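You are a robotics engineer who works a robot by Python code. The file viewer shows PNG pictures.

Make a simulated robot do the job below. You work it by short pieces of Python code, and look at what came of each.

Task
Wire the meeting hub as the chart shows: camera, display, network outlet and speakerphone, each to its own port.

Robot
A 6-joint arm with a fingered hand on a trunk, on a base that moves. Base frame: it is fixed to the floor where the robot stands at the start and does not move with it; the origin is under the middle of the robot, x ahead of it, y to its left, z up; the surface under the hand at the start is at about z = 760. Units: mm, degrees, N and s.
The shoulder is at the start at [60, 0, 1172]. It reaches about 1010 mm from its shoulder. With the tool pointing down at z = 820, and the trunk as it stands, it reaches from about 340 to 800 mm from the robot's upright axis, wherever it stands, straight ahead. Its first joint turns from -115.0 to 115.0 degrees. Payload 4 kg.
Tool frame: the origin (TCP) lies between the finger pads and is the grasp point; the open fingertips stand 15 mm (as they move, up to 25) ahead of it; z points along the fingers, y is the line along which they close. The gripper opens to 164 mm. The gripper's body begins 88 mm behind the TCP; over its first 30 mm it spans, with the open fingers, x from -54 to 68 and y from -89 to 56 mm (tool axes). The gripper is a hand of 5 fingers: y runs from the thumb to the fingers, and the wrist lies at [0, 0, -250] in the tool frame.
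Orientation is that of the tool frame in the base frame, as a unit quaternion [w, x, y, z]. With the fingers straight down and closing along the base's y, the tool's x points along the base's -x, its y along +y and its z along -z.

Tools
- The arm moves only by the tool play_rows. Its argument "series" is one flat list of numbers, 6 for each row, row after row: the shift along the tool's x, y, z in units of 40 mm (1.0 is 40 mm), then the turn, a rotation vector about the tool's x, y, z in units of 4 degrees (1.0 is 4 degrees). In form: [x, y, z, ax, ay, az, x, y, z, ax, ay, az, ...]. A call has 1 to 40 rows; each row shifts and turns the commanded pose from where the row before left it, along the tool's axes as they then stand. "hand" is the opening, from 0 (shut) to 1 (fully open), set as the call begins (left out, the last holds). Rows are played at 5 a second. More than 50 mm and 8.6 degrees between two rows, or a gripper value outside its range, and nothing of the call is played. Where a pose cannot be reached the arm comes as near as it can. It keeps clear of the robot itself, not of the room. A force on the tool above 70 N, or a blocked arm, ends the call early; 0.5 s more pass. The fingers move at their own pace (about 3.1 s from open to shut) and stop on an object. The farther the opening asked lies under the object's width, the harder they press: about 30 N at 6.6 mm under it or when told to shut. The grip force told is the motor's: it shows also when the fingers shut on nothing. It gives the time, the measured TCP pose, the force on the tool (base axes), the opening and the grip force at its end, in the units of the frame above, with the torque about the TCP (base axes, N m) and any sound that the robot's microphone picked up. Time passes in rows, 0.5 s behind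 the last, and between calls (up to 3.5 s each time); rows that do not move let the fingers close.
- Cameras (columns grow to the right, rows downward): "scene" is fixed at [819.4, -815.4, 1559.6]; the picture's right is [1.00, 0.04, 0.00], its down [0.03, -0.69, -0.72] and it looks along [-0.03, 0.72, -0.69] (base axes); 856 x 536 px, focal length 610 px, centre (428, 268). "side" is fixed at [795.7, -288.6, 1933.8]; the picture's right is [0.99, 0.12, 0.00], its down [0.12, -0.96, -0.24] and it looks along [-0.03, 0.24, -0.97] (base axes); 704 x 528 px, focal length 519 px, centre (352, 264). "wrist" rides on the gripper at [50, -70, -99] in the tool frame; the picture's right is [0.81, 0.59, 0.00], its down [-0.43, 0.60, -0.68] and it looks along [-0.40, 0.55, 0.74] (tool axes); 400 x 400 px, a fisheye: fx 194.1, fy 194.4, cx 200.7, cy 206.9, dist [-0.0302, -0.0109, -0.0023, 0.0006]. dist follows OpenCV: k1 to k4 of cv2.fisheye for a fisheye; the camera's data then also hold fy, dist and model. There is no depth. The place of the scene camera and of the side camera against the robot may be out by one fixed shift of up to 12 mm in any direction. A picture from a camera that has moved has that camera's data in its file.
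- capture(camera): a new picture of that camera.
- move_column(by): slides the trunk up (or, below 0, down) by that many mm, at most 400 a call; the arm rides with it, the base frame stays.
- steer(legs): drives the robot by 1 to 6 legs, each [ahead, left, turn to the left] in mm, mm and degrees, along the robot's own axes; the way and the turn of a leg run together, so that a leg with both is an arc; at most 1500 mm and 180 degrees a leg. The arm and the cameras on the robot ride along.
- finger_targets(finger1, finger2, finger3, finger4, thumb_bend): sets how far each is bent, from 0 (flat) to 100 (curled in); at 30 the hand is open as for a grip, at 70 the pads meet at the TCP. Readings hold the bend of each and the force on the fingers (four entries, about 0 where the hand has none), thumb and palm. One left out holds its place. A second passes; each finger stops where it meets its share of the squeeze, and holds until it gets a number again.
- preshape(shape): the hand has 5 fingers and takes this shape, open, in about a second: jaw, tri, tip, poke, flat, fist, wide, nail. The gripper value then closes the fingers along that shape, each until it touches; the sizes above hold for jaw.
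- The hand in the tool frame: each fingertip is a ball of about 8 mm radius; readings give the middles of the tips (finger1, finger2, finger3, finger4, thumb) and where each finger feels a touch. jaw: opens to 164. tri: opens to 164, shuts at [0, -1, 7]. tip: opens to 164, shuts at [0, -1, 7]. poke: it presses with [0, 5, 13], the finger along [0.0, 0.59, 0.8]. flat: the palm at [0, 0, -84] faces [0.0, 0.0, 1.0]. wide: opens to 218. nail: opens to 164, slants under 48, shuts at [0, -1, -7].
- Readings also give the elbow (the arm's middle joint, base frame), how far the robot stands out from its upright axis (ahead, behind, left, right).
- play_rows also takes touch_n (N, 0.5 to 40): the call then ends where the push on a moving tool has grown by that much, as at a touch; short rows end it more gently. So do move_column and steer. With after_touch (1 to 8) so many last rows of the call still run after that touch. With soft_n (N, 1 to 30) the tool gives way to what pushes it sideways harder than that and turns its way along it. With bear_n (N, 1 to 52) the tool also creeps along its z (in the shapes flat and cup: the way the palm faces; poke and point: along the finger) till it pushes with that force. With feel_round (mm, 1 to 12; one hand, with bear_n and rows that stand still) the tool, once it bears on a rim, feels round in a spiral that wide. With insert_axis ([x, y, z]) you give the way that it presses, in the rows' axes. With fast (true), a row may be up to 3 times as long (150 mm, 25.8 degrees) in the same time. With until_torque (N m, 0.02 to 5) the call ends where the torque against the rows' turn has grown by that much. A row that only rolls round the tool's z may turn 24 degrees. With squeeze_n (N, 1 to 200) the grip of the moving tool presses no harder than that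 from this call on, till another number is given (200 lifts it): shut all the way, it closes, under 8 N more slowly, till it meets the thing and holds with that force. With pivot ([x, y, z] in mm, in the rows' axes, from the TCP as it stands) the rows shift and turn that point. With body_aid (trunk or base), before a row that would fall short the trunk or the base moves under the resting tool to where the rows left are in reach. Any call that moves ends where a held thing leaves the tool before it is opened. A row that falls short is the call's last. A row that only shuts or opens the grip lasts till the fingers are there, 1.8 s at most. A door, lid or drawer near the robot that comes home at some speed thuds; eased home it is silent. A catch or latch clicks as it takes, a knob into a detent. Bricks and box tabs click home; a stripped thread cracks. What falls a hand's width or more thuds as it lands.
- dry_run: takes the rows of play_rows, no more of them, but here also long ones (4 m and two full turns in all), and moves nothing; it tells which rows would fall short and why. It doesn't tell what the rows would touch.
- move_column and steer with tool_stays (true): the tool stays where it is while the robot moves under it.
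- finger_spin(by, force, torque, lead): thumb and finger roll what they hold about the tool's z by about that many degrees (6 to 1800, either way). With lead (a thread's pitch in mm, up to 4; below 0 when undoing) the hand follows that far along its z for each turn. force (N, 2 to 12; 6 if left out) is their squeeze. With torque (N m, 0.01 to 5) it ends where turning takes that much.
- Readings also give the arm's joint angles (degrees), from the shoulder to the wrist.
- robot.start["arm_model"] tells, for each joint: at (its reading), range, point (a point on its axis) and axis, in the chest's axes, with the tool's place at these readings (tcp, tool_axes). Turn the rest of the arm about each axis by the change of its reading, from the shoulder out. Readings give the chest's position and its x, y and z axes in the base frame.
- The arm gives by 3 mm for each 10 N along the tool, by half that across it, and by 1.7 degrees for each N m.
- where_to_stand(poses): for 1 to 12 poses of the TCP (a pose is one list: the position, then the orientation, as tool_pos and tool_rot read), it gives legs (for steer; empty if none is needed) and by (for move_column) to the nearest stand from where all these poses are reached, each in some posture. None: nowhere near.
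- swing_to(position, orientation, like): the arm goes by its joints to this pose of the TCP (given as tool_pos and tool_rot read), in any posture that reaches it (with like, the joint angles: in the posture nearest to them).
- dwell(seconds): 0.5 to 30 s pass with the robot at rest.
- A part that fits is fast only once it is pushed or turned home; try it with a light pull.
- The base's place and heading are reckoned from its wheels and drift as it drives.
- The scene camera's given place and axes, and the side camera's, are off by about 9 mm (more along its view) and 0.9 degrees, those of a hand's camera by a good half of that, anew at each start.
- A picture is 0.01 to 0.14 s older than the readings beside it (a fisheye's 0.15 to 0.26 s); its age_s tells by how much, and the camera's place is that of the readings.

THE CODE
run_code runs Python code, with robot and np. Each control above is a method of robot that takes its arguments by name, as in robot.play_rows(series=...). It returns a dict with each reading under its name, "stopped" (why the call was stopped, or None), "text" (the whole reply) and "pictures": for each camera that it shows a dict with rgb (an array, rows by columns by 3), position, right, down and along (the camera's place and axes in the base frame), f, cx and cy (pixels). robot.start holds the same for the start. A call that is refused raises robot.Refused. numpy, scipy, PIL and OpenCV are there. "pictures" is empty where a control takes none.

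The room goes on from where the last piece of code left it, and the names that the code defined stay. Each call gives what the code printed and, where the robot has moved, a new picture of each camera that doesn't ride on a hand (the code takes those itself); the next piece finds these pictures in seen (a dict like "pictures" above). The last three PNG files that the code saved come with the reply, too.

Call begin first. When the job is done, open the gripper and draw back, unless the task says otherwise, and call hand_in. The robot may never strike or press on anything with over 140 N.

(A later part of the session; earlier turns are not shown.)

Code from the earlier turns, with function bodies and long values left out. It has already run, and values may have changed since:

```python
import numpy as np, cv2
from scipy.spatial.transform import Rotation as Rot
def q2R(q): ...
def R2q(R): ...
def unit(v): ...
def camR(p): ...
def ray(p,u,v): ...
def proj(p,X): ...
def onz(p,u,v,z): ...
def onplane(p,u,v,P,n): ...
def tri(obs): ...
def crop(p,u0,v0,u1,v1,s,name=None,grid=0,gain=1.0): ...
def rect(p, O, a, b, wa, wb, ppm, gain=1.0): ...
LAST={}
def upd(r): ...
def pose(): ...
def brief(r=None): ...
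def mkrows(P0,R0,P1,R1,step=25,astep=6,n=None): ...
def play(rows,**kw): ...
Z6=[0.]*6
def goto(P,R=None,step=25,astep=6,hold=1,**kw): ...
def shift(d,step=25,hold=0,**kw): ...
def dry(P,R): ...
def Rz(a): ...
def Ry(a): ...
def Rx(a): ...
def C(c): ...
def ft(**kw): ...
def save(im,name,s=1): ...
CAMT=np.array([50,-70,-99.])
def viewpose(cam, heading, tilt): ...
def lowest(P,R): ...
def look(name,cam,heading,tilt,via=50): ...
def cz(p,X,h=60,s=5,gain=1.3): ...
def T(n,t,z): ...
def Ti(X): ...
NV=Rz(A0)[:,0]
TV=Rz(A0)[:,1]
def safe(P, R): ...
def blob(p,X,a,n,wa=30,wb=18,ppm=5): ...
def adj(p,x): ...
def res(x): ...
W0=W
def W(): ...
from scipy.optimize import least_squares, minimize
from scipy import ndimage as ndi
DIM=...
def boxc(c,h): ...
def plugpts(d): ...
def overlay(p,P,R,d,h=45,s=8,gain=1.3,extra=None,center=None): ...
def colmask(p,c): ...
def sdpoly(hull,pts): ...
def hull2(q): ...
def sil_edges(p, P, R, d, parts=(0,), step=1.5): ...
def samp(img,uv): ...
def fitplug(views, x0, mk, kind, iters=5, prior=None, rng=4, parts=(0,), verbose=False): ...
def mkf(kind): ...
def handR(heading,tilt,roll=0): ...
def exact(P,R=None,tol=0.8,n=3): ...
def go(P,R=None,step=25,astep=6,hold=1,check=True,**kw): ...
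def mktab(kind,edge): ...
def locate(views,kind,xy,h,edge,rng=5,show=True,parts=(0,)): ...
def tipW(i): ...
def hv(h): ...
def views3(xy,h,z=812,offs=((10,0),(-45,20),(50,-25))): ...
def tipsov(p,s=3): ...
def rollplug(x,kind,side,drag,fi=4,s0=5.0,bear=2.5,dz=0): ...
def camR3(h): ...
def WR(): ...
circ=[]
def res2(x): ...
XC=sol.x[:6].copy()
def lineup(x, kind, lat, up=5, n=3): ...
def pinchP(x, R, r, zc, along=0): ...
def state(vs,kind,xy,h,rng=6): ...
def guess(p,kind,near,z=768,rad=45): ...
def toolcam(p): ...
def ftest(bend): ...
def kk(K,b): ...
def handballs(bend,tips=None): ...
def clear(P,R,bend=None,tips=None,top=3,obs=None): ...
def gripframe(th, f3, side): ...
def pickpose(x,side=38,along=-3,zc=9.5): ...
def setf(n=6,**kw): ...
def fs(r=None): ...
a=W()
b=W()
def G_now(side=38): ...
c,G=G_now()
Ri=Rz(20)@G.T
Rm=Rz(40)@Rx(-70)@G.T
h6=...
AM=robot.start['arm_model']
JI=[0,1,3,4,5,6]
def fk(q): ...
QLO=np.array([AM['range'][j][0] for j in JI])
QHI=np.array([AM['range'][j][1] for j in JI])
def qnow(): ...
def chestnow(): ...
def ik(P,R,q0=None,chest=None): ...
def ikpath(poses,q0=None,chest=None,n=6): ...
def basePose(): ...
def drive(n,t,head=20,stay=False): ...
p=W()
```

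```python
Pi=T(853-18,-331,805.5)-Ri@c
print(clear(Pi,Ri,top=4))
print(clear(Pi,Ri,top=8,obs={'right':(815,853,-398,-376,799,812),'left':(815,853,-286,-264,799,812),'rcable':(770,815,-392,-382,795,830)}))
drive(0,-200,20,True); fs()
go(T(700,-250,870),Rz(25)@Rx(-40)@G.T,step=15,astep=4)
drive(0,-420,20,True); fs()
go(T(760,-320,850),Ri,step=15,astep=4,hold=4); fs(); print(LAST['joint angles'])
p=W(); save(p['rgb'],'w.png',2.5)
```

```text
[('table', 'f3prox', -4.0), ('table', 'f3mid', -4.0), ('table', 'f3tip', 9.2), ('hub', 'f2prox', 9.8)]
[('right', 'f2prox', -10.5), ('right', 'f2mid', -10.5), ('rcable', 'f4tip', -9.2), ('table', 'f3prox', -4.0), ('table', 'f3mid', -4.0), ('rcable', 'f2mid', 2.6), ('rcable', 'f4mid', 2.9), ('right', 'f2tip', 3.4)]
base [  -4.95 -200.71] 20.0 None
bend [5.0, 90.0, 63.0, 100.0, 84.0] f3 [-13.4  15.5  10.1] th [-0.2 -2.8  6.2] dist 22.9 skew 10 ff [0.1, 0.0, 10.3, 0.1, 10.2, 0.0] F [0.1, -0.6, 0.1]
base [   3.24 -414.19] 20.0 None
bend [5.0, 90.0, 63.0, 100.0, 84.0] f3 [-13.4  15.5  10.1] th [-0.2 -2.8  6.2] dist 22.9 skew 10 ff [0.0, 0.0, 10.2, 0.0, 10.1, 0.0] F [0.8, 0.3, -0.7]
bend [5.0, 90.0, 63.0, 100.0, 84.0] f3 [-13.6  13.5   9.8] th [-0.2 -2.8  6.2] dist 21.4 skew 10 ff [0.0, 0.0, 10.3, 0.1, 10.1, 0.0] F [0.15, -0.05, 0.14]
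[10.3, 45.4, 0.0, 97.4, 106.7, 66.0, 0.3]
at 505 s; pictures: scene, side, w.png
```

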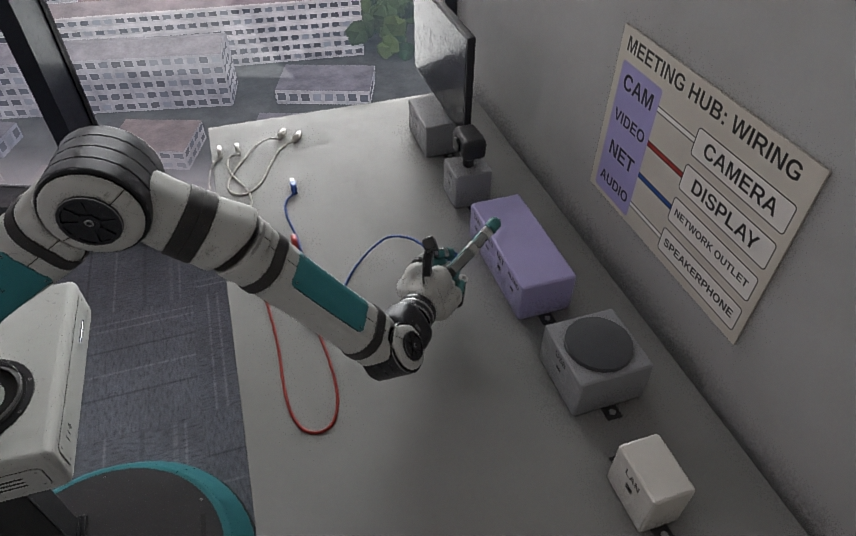

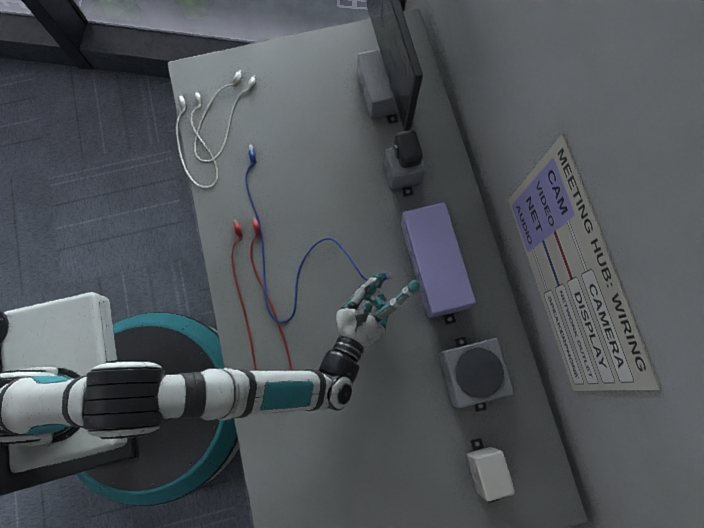

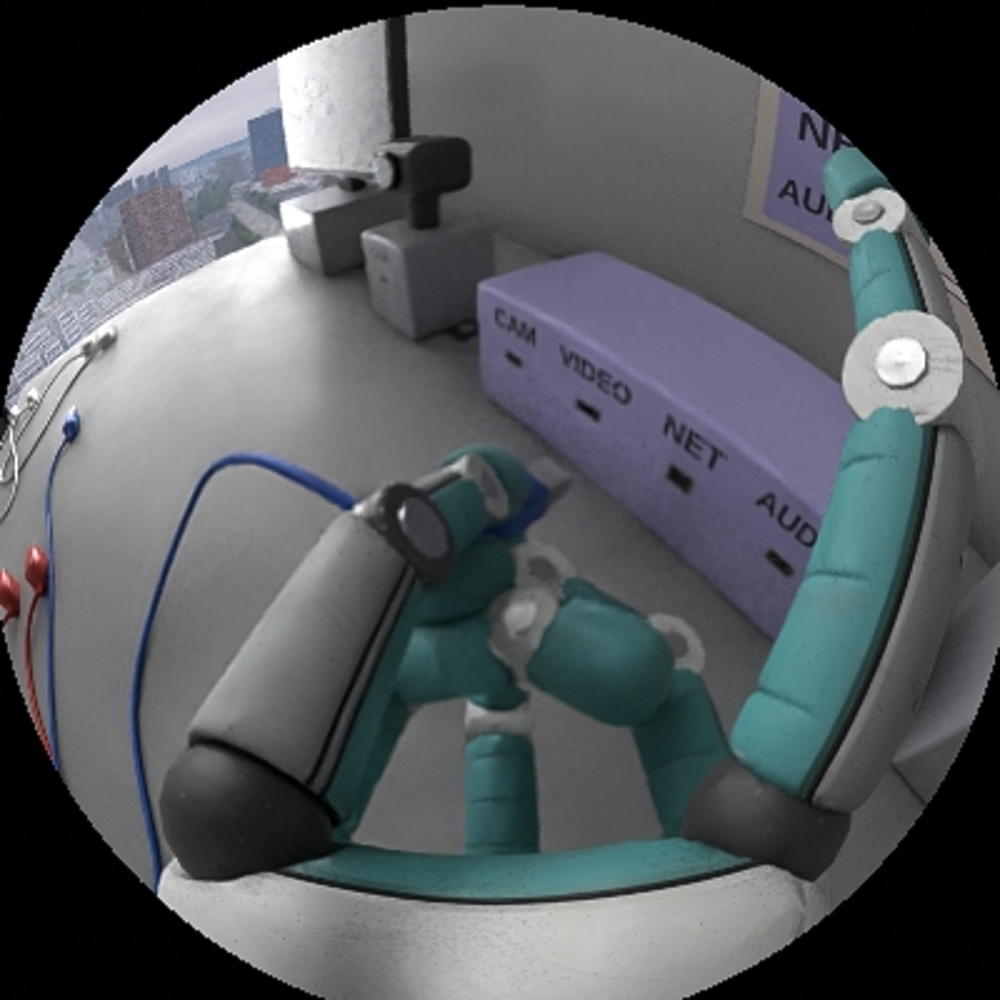

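```python
ps=[p]
for pos in (T(800,-330,845),T(815,-300,835)):
    print(clear(pos,Ri)); go(pos,Ri,step=10,hold=4); ps.append(W())
fs()
def inhand(p,c,G,d,h=24,s=12,gain=1.6): return overlay(p,p['P']+p['R']@c,p['R']@G,d,h=h,s=s,gain=gain,center=p['P']+p['R']@(c+G[:,0]*12))
c,G=G_now(); cb=c+G[:,0]*3-G[:,1]*0
save(np.vstack([np.hstack([inhand(q,cb,G,None) for q in ps]),np.hstack([inhand(q,cb,G,DIM['blue']) for q in ps])]),'c.png',0.9)
s1=C('scene');s2=C('side'); X=pose()[0]
save(np.hstack([cz(s1,X,35,10,1.6),cz(s2,X,35,10,1.6)]),'s.png')
```

```text
[('table', 'f3prox', 25.1), ('table', 'f3mid', 25.1), ('table', 'f3tip', 38.4)]
[('table', 'f3prox', 15.1), ('table', 'f3mid', 15.1), ('hub', 'f2prox', 27.2)]
bend [5.0, 90.0, 63.0, 100.0, 84.0] f3 [-13.6  13.5   9.8] th [-0.2 -2.8  6.2] dist 21.4 skew 10 ff [0.1, 0.0, 10.4, 0.0, 10.0, 0.1] F [-0.08, 0.07, -0.01]
at 509 s; pictures: scene, side, c.png, s.png
```

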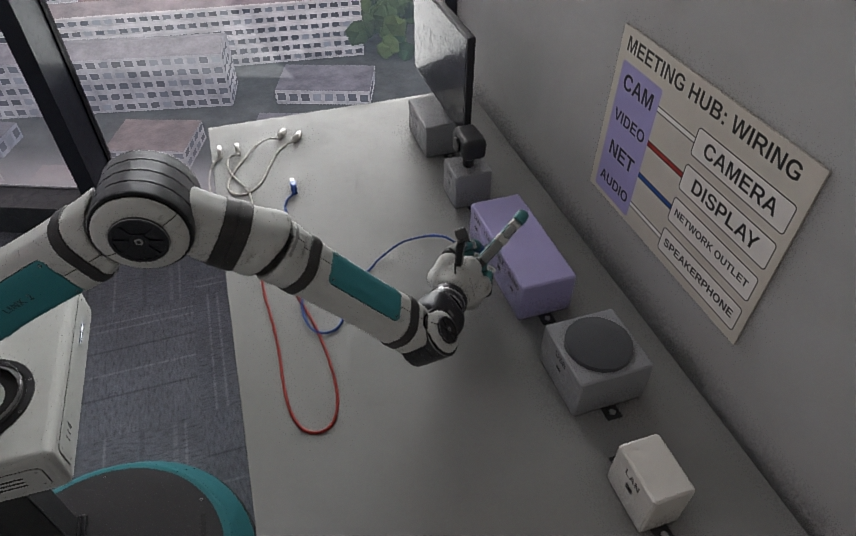

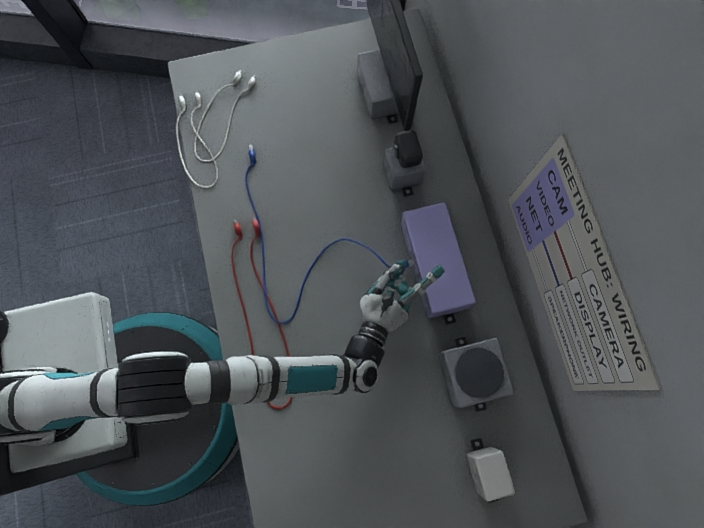

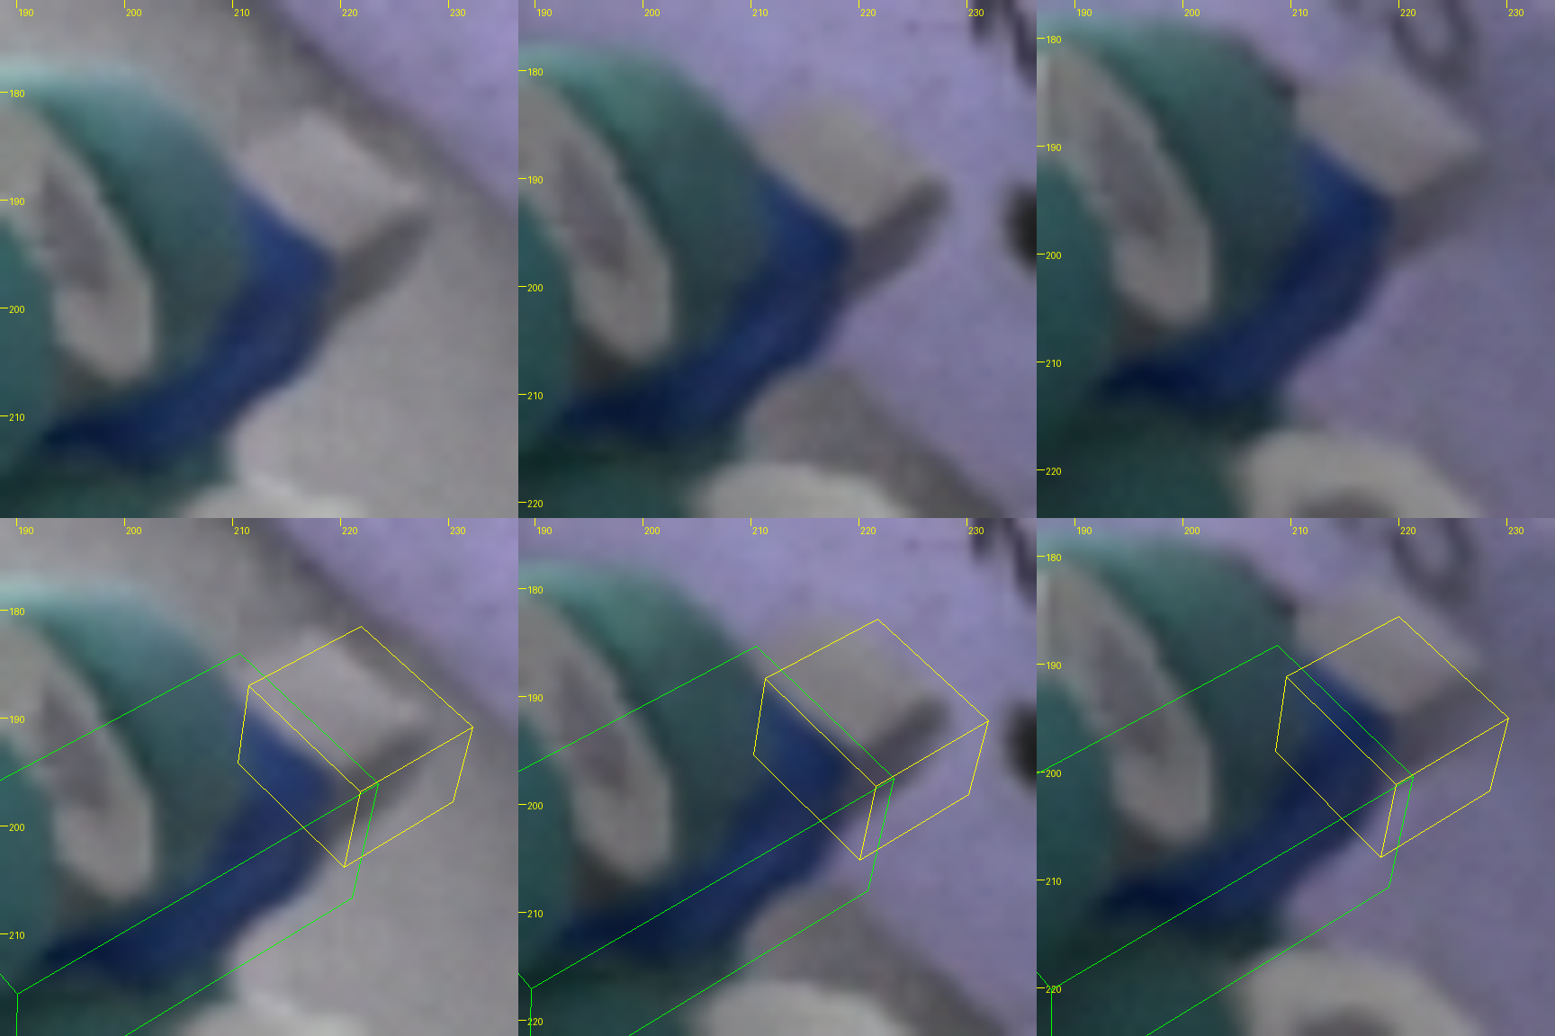

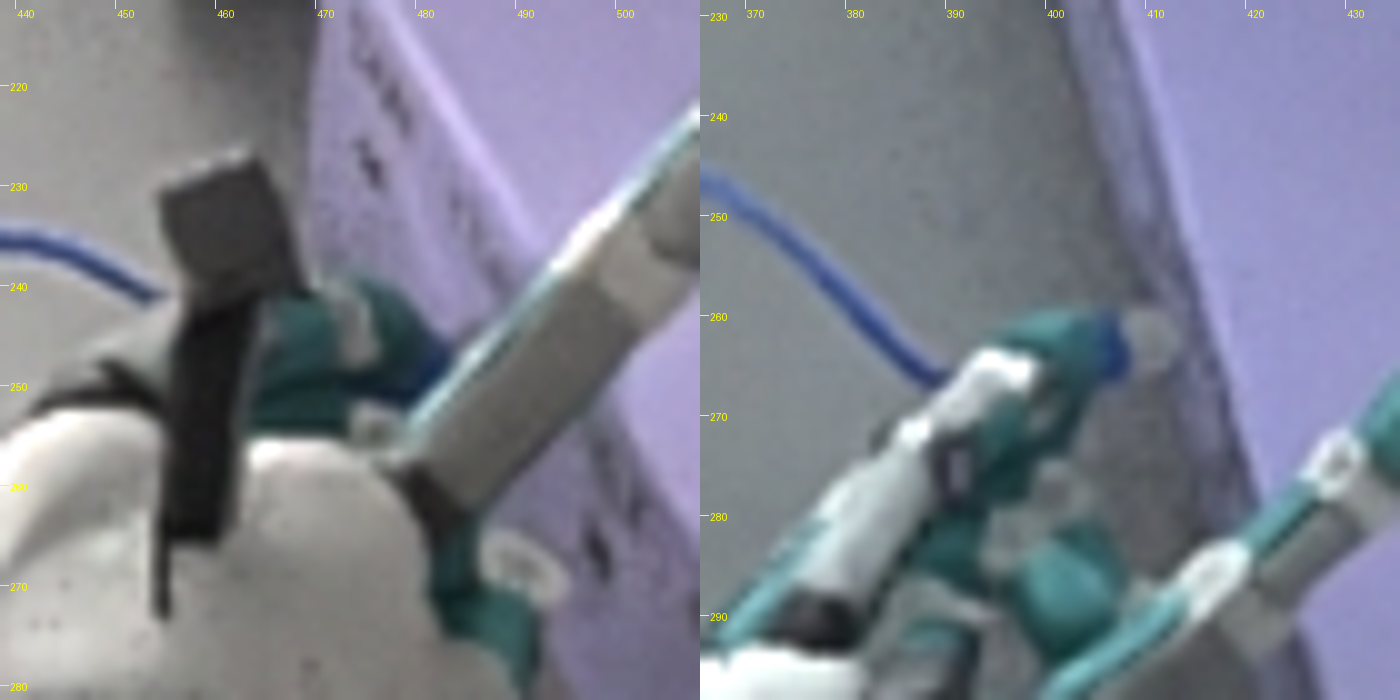

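```python
ims=[np.rot90(circ[i]['rgb'],2) for i in (5,6,7)]
save(np.clip(np.hstack(ims)*1.5,0,255).astype(np.uint8),'w.png',1.4)
s2=C('side'); save(rect(s2,T(300,-500,0),-TV,-NV,2400,2000,0.5,1.5),'floor.png')
```

```text
at 509 s; pictures: w.png, floor.png
```

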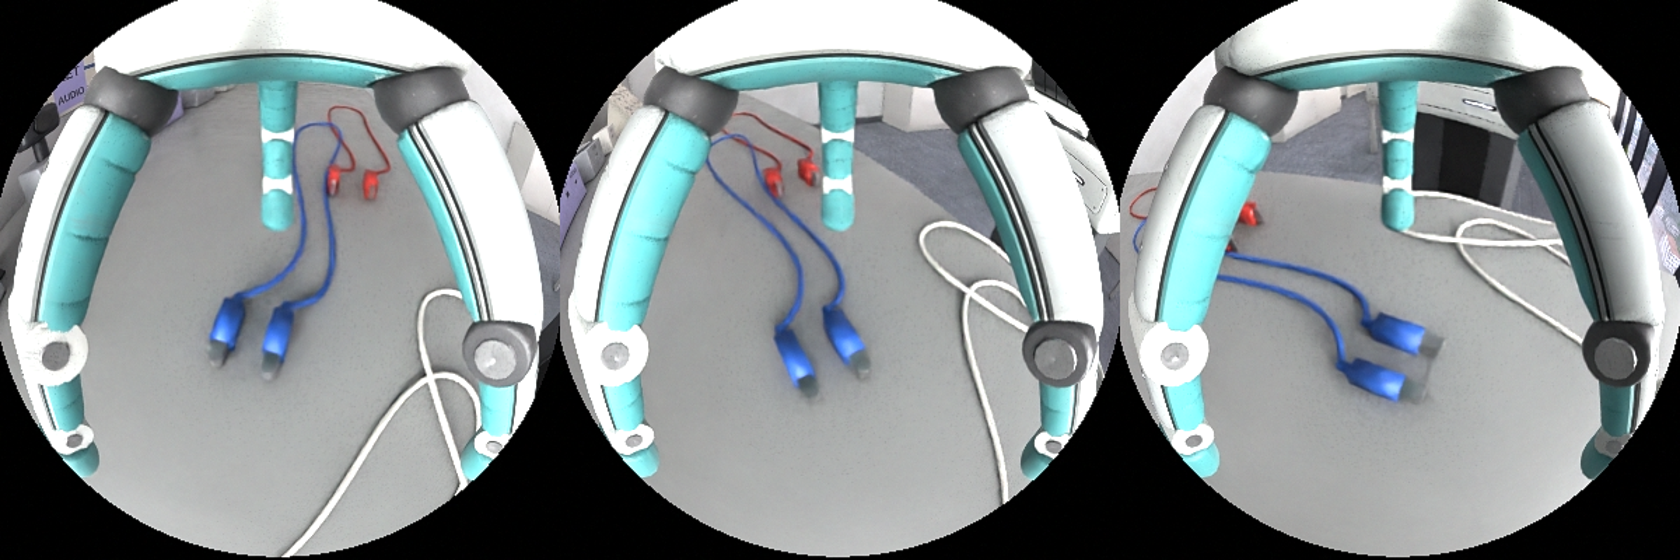

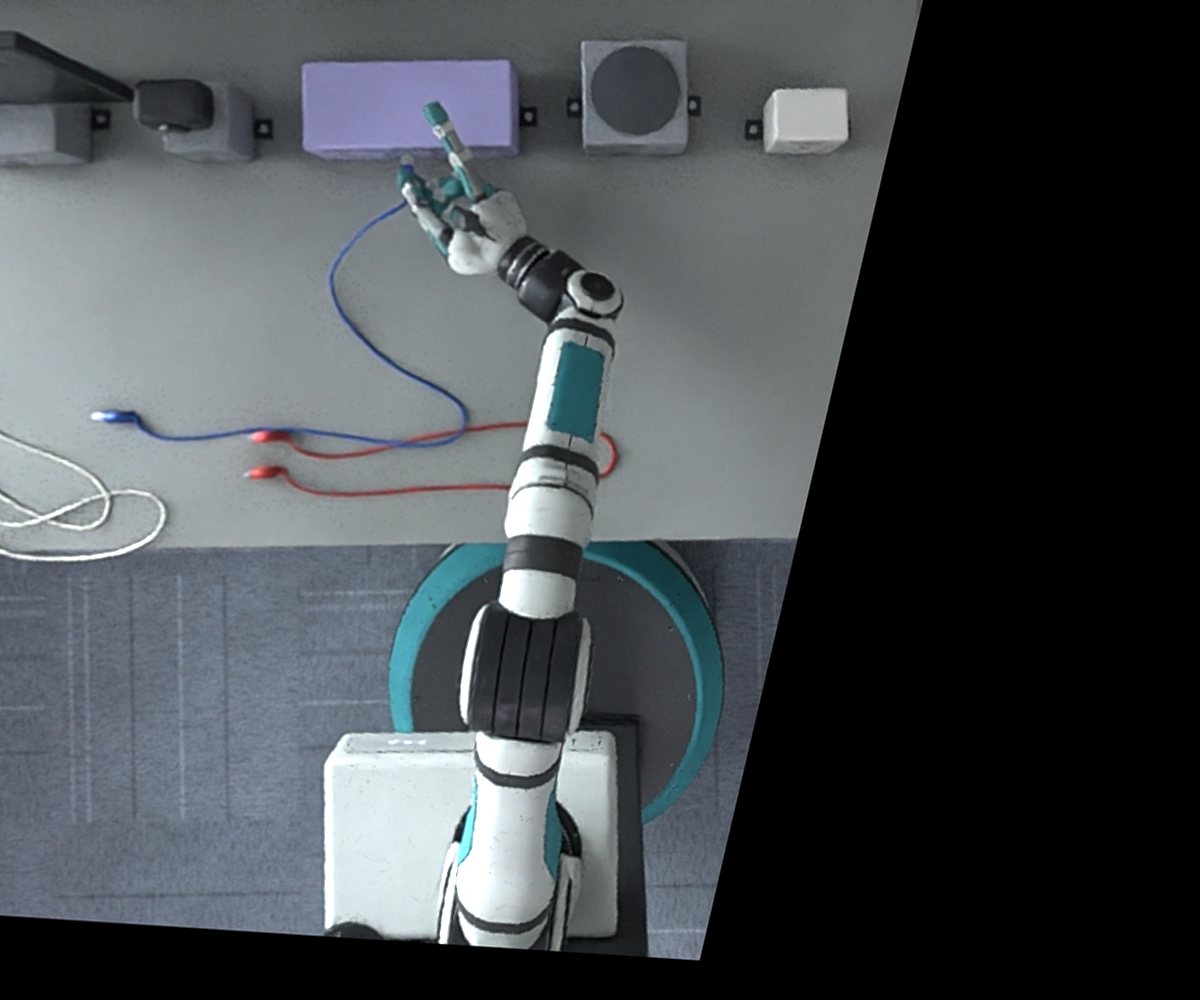

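```python
q=adj(circ[6],XC)
for (a,b) in ((880,122),(905,130),(945,130),(870,135)):
    print(Ti(onz(q,399-(a-560)/1.4,399-b/1.4,0)))
q=adj(circ[7],XC)
for (a,b) in ((1275,140),(1300,130),(1350,120)):
    print(Ti(onz(q,399-(a-1120)/1.4,399-b/1.4,0)))
s1=C('scene'); s2=C('side')
for nm,a,b in (('LANport',(629,488),None),('spk',(559,369),None)):
    print(nm,Ti(onz(s1,*a,805)))
print('hubNET',Ti(onz(s1,499,268,805)))
```

```text
[-1439.69 -2358.32     0.  ]
[-1524.21 -2012.2     -0.  ]
[-2123.1  -1916.88     0.  ]
[-1026.31 -1992.76     0.  ]
[-1552.64 -2158.94     0.  ]
[-1865.48 -2025.15     0.  ]
[-2262.69 -1555.02     0.  ]
LANport [ 854.01 -767.06  805.  ]
spk [ 853.32 -566.56  805.  ]
hubNET [ 851.51 -331.8   805.  ]
at 509 s; pictures: none, as the robot has not moved
```

```python
Rn=np.array([[0.809017,0.587785,0],[0,0,0],list(unit([-0.3972,0.5469,0.7369]))]); Rn[1]=np.cross(Rn[2],Rn[0]); Rn=Rn.T
TC0=dict(ps[0]); TC0['position']=CAMT.copy(); TC0['right'],TC0['down'],TC0['along']=Rn.T
TC=adj(TC0,XC); TC={k:v for k,v in TC.items() if k not in('rgb','P','R','tips')}
def W():
    p=adj(W0(),XC); p['R']=camR(p)@camR(TC).T; p['P']=p['position']-p['R']@TC['position']; return p
def astool(p):
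    q=dict(TC); q['rgb']=p['rgb']; q['P']=np.zeros(3); q['R']=np.eye(3); return q
go(T(745,-320,865),Ri,step=12)
drive(0,-630,20); fs()
drive(0,-850,20); fs()
p=W(); print(p['P']-pose()[0],Ti(p['P'])); save(p['rgb'],'w.png',2.5)
```

```text
base [   0.32 -637.67] 19.7 None
bend [5.0, 90.0, 63.0, 100.0, 84.0] f3 [-13.6  13.5   9.8] th [-0.2 -2.8  6.2] dist 21.4 skew 10 ff [0.1, 0.0, 10.3, 0.0, 10.1, 0.0] F [0.3, -0.9, -0.5]
base [  -0.34 -841.53] 19.8 None
bend [5.0, 90.0, 63.0, 100.0, 84.0] f3 [-13.6  13.5   9.8] th [-0.2 -2.8  6.2] dist 21.4 skew 10 ff [0.0, 0.0, 10.2, 0.1, 10.1, 0.1] F [0.8, -0.6, -0.5]
[ 0.83 -1.14 -1.74] [ 742.02 -751.87  863.96]
at 515 s; pictures: scene, side, w.png
```

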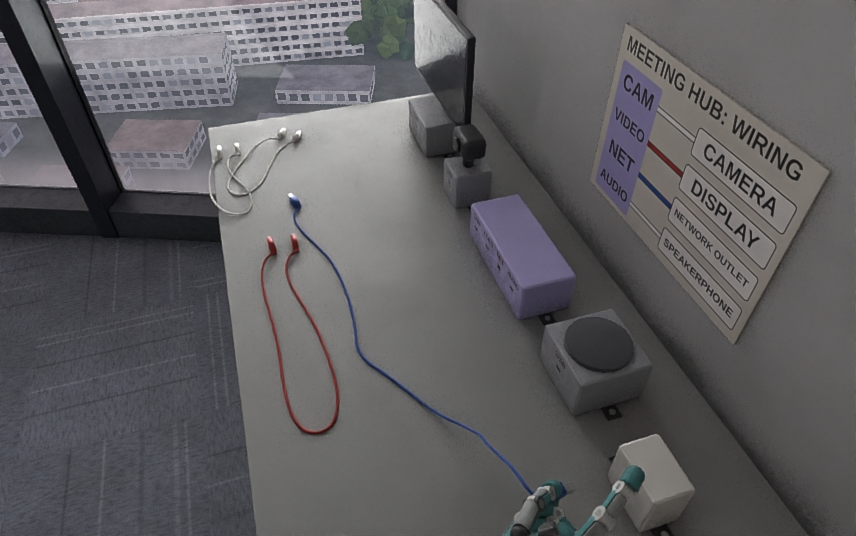

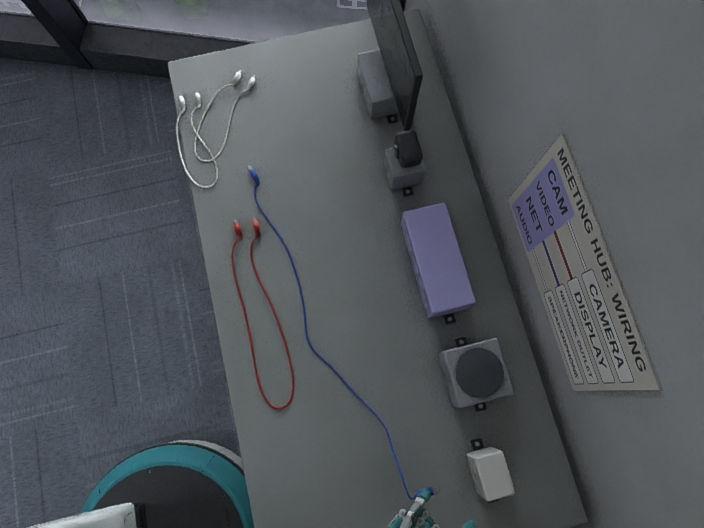

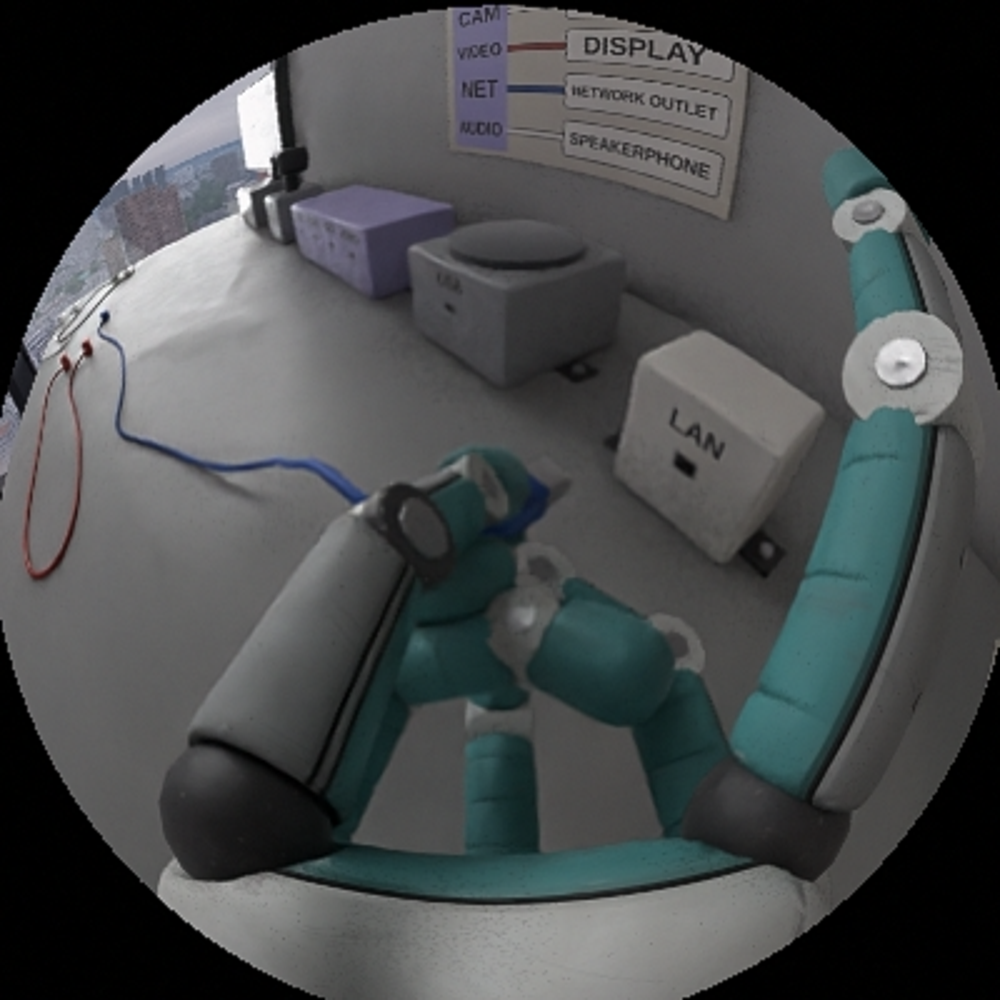

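```python
h7=r'''
def boxfaces(B):
    lo=B.min(0);hi=B.max(0); F=[]
    for ax in range(3):
        for sg,v in((-1,lo[ax]),(1,hi[ax])):
            idx=[i for i in range(8) if B[i,ax]==v]; idx=[idx[0],idx[1],idx[3],idx[2]]; F.append((ax,sg,v,idx))
    return F
def tealmask(rgb):
    a=cv2.GaussianBlur(rgb.astype(np.float32),(0,0),0.6); R_,G_,B_=a[...,0],a[...,1],a[...,2]
    return ((G_-R_)>0.2*G_+1.5)&(B_<G_*1.16+1)
def fithand(ps,c0,G0,d,mid=None,sig=0.65,pw=(4,4,4,7,7,7),ign=None,x0=None,rounds=2,margin=3.5,show=True,name='hand.png',midsig=0.8):
    Bs=plugpts(d)[:2]; Fs=[boxfaces(B) for B in Bs]
    def poseof(x): return c0+G0@x[:3],G0@Rot.from_rotvec(np.radians(x[3:6])).as_matrix()
    x=np.zeros(6) if x0 is None else np.array(x0,float)
    bad=np.mean([tealmask(p['rgb']) for p in ps],0)>0.4; bad=ndi.binary_opening(bad,np.ones((2,2))); bad=ndi.binary_dilation(bad,iterations=2)
    if ign is not None: bad|=ign
    yy,xx=np.mgrid[:400,:400]; allp=np.stack([xx.ravel(),yy.ravel()],1).astype(float)
    for rd in range(rounds):
        c,G=poseof(x); Bf=Bs[0].copy(); Bf[:,0]=np.maximum(Bf[:,0],-6)
        sd=np.minimum(*[sdpoly(hull2(proj(TC,c+B@G.T)),allp) for B in (Bf,Bs[1])]).reshape(400,400)
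        m=(sd<margin)&~bad; pts=allp[m.ravel()]; Y=[np.sqrt(p['rgb'][m].astype(float)+4)*8 for p in ps]
        cl=G.T@(TC['position']-c)
        vis=[[f for f in F if (cl[f[0]]-f[2])*f[1]>0] for F in Fs]; q0=(pts-pts.mean(0))/15
        def basis(x):
            c,G=poseof(x); rem=np.ones(len(pts)); cols=[]
            for k in (0,1):
                q=proj(TC,c+Bs[k]@G.T); S=lambda h: 1/(1+np.exp(np.clip(sdpoly(h,pts)*1.7/sig,-30,30)))
                tot=S(hull2(q)); fa=np.array([S(q[f[3]]) for f in vis[k]])+1e-9; fa/=fa.sum(0)
                for a in fa:
                    w=a*tot*rem; cols.append(w[:,None])
                    if k==0: cols.append(w[:,None]*q0*0.5)
                rem=rem*(1-tot)
            cols+= [rem[:,None],rem[:,None]*q0]
            return np.hstack(cols)
        def rs(x,full=False):
            A=basis(x); H=np.linalg.solve(A.T@A+0.02*np.eye(A.shape[1]),A.T); fit=[A@(H@(y-y.mean(0)))+y.mean(0) for y in Y]
            if full: return fit
            e=np.concatenate([(f-y).ravel() for f,y in zip(fit,Y)])/(6.0*np.sqrt(len(ps)))
            c,G=poseof(x); pr=list(x/np.array(pw,float))
            if mid is not None: pr.append(G[:,2]@(mid-c)/midsig)
            return np.r_[e,pr]
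        def jac(x): 
            return np.stack([(rs(x+h)-rs(x-h))/0.2 for h in np.eye(6)*0.1],1)
        s=least_squares(rs,x,jac=jac,max_nfev=40); x=s.x
    sd_=np.sqrt(np.diag(np.linalg.inv(s.jac.T@s.jac)))
    print('x',x,'sd',sd_,'cost %.1f'%s.cost,len(pts))
    c,G=poseof(x)
    if show:
        ims=[]
        for p,f in list(zip(ps,rs(x,True)))[:3]:
            q=astool(p); gn=150/max(40,np.percentile(p['rgb'][m],90)); a=overlay(q,c,G,d,h=22,s=10,gain=gn,center=c+G[:,0]*14)
            q=dict(q); im=(p['rgb']*0.5).astype(np.uint8); im[m]=np.clip((f/8)**2-4,0,255); q['rgb']=im
            ims.append(np.vstack([a,overlay(q,c,G,None,h=22,s=10,gain=gn,center=c+G[:,0]*14)]))
        save(np.hstack(ims),name)
    return c,G,x
'''
open('h7.py','w').write(h7); exec(h7)
ps2=[p]
for dd in ((30,-5,-10),(25,-25,-5),(15,10,-15)):
    shift(T(*dd),step=10,hold=4); ps2.append(W())
print(Ti(pose()[0]))
ign=np.zeros((400,400),bool); ign[213:]=True
c,G=G_now()
print(c,G)
for grp in ([ps2[3],ps2[0],ps[0]],[ps[1],ps[2]],[ps2[3],ps2[0],ps[1],ps[2],ps[0]]):
    ch,Gh,xh=fithand(grp,c+G[:,0]*1+G[:,1]*1.5,G,DIM['blue'],mid=c,ign=ign)
save(np.hstack([q['rgb'] for q in ps2]),'w.png')
```

```text
[ 811.71 -768.79  835.1 ]
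[-6.9   5.35  8.  ] [[ 0.67 -0.39  0.63]
 [ 0.42 -0.49 -0.76]
 [ 0.61  0.78 -0.17]]
x [-2.09  0.22  1.69 -2.72  2.08  2.63] sd [0.42 0.36 0.62 0.42 0.66 0.41] cost 697.2 733
x [-1.44  0.68  0.57 -2.21 -0.57  1.93] sd [0.45 0.37 0.66 0.47 0.68 0.39] cost 360.6 752
x [-1.75  0.46  1.2  -2.07  1.63  2.55] sd [0.44 0.37 0.65 0.43 0.66 0.4 ] cost 584.9 747
at 520 s; pictures: scene, side, hand.png, w.png
```

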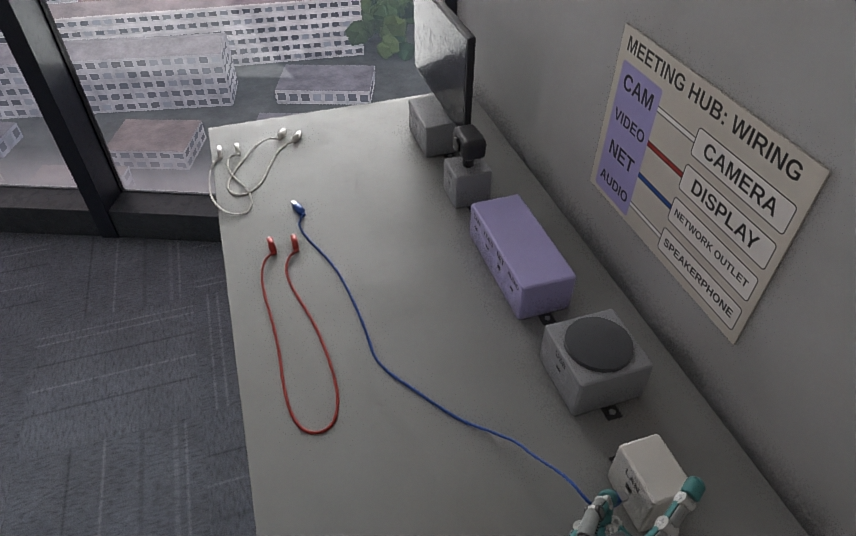

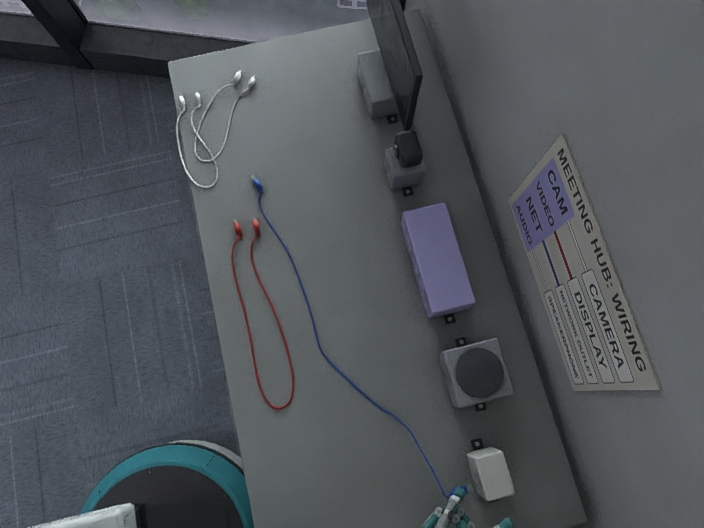

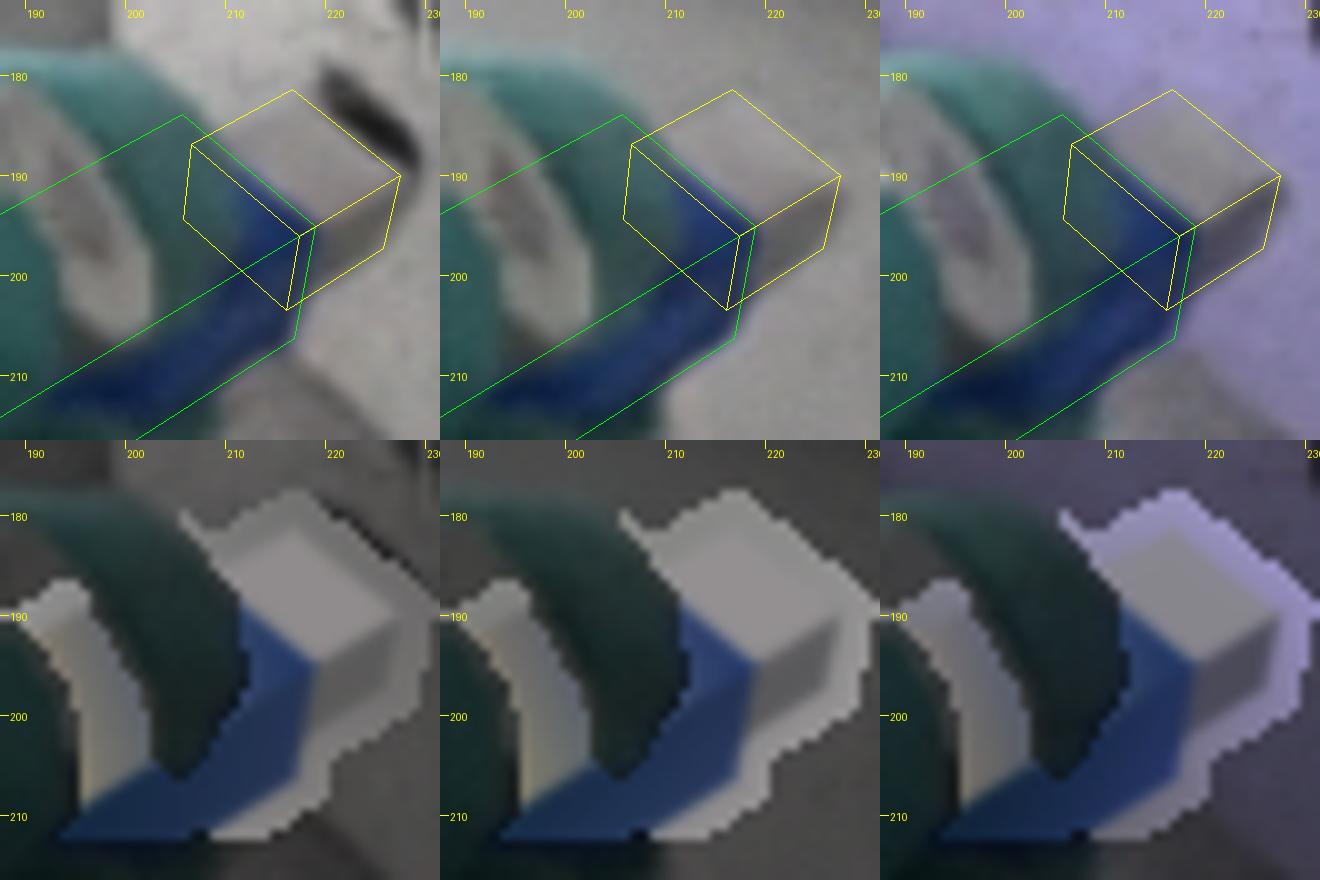

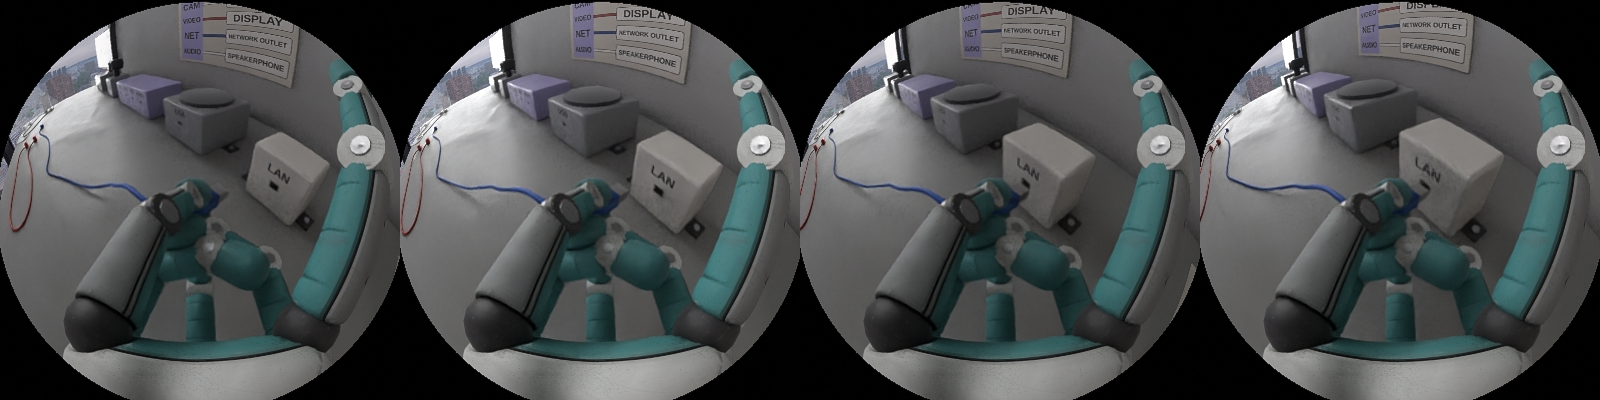

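```python
def ignmask(ps,vmax=213):
    t=np.mean([tealmask(p['rgb']) for p in ps],0)>0.4; t=ndi.binary_opening(t,np.ones((2,2)))
    t2=t.copy(); t2[209:]=False; t2[:,216:]=False; t2[:165]=False; t2[:,:165]=False
    ys,xs_=np.nonzero(t2); m=np.zeros((400,400),np.uint8); cv2.fillConvexPoly(m,cv2.convexHull(np.stack([xs_,ys],1).astype(np.int32)),1)
    m=ndi.binary_dilation(m>0,iterations=1); m[vmax:]=True; return m
grp=[ps2[0],ps[1],ps[2],ps[0]]
ch,Gh,xh=fithand(grp,c+G[:,1]*1.5,G,DIM['blue'],mid=c,ign=ignmask(grp))
def tipT(ch,Gh,d): return ch+Gh[:,0]*(d['L']/2+d['tl'])
tp=tipT(ch,Gh,DIM['blue']); Ri=Rz(20)@Gh.T; print(tp,'tool z',Rz(-20)@Ri[:,2])
def tipgo(X,R=None,**kw):
    R=Ri if R is None else R; return go(np.array(X)-R@tp,R,**kw)
def tipnow():
    P,R=pose(); return P+R@tp
print(clear(T(820,-767,805.7)-Ri@tp,Ri))
tipgo(T(815,-767,825),step=8)
r=shift([0,0,-26],step=1.5,touch_n=2.5); brief(); print(Ti(tipnow()),r.get('touch')); fs()
shift([0,0,12])
```

```text
x [ 0.19  0.66 -0.2   0.22 -0.42  3.49] sd [0.47 0.39 0.69 0.63 0.73 0.47] cost 143.0 605
[ 8.61 14.11 26.12] tool z [ 0.65  0.74 -0.18]
[('table', 'f3prox', -3.8), ('table', 'f3mid', -3.8), ('table', 'f3tip', 9.2)]
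t 525.2 pos [1005.4, -461.6, 808.7] F [0.6, 0.3, 1.7] T [-0.07, 0.06, -0.01] w 102.2 gf 11.2 ff [0.0, 0.1, 13.0, 0.0, 10.6, 0.0] stop None []
[ 814.95 -769.39  798.68] [None, None, [-9.8, 9.9, 9.9], None, [-3.2, 1.0, 6.8]]
bend [5.0, 90.0, 63.0, 100.0, 84.0] f3 [-13.6  13.5   9.8] th [-0.2 -2.8  6.2] dist 21.4 skew 10 ff [0.0, 0.1, 13.0, 0.0, 10.6, 0.0] F [0.6, 0.3, 1.7]
at 526 s; pictures: scene, side, hand.png
```

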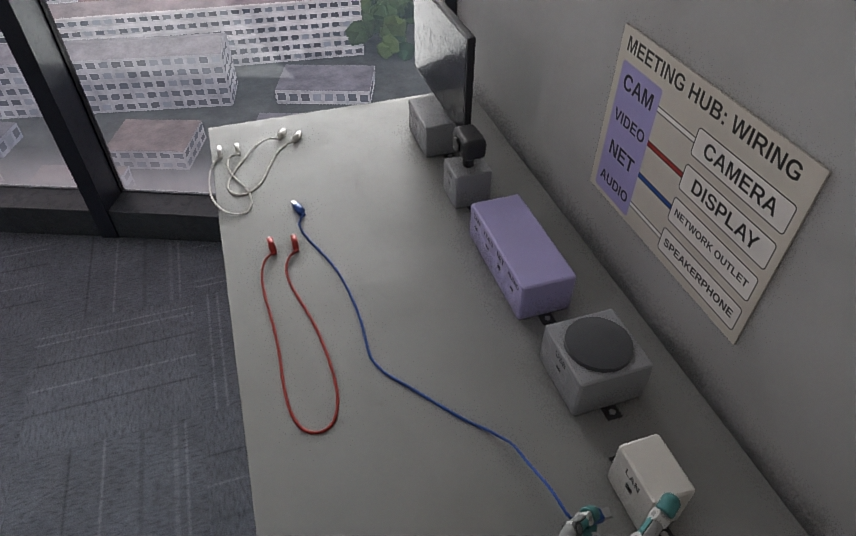

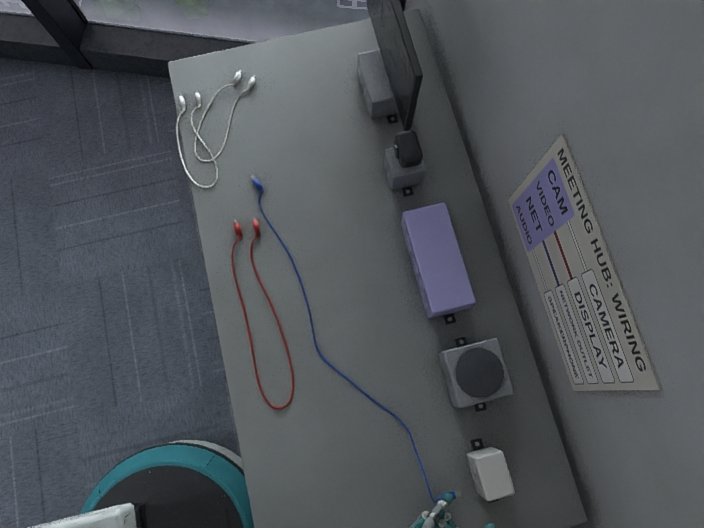

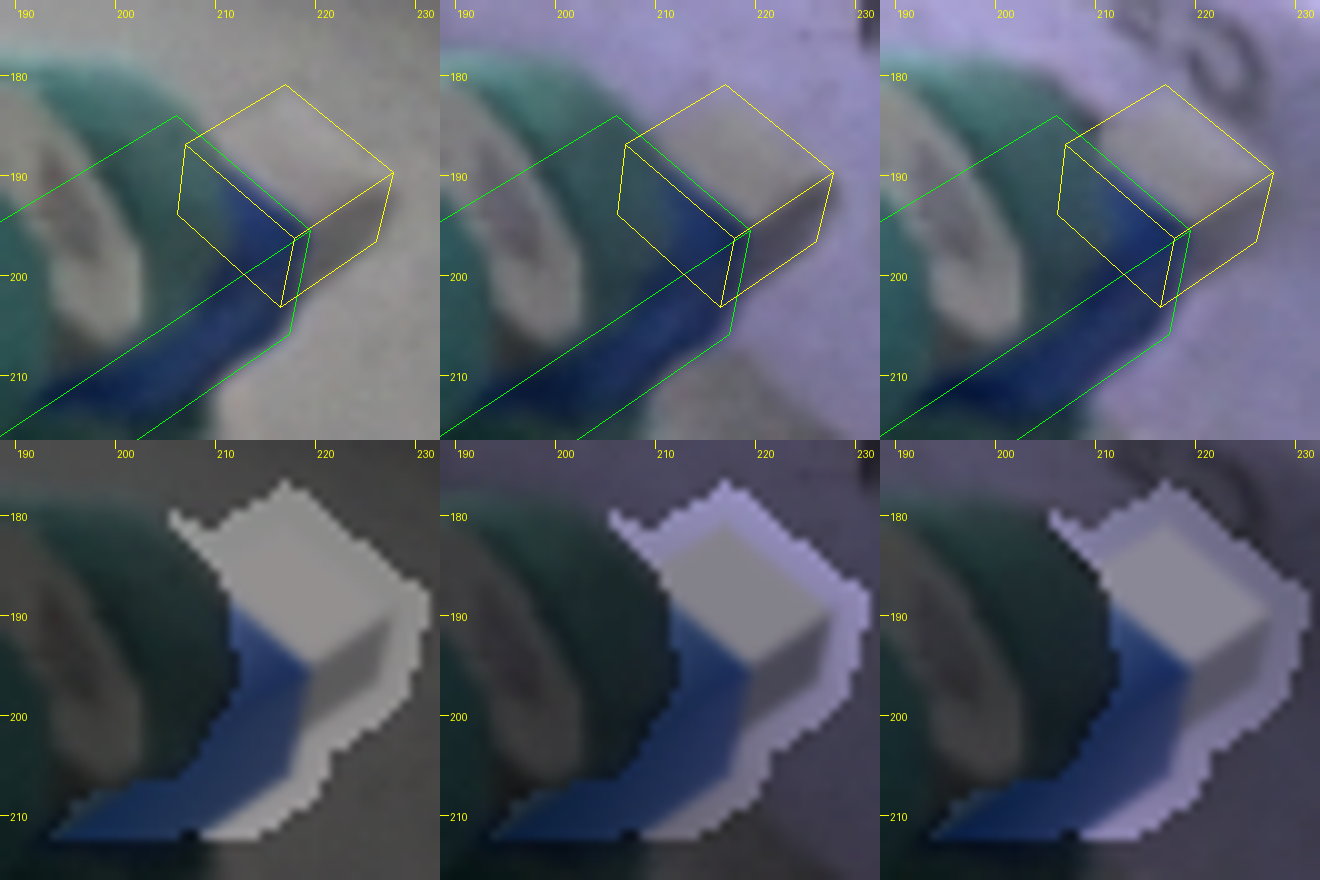

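```python
def portviews(X0,offs):
    vs=[]
    for o in offs:
        tipgo(X0+T(*o),step=15,hold=4,check=False); vs.append(W())
    return vs
def portfit(vs,X0,wa=40,wb=30,show=True):
    X=np.array(X0,float)
    for it in range(2):
        ob=[]
        for p in vs:
            b=blob(p,X,-TV,NV,wa if it==0 else 26,wb if it==0 else 18)
            if b is not None: ob.append((p,*proj(p,b)))
        X,e=tri(ob)
    print('port',Ti(X),len(ob),np.array(e).round(1).tolist())
    if show: save(np.hstack([rect(p,X,-TV,[0,0,-1],50,50,6,1.6) for p in vs]),'port.png')
    return X
X0=T(853,-767,805.7)
vs=portviews(X0,[(-40,55,8),(-70,0,8),(-35,-40,8),(-45,10,45),(-30,0,4)])
XP=portfit(vs,X0)
```

```text
Traceback (most recent call last):
  File "code57", line 20, in <module>
    XP=portfit(vs,X0)
  File "code57", line 14, in portfit
    X,e=tri(ob)
        ~~~^^^^
numpy.linalg.LinAlgError: Singular matrix
at 535 s; pictures: scene, side
```

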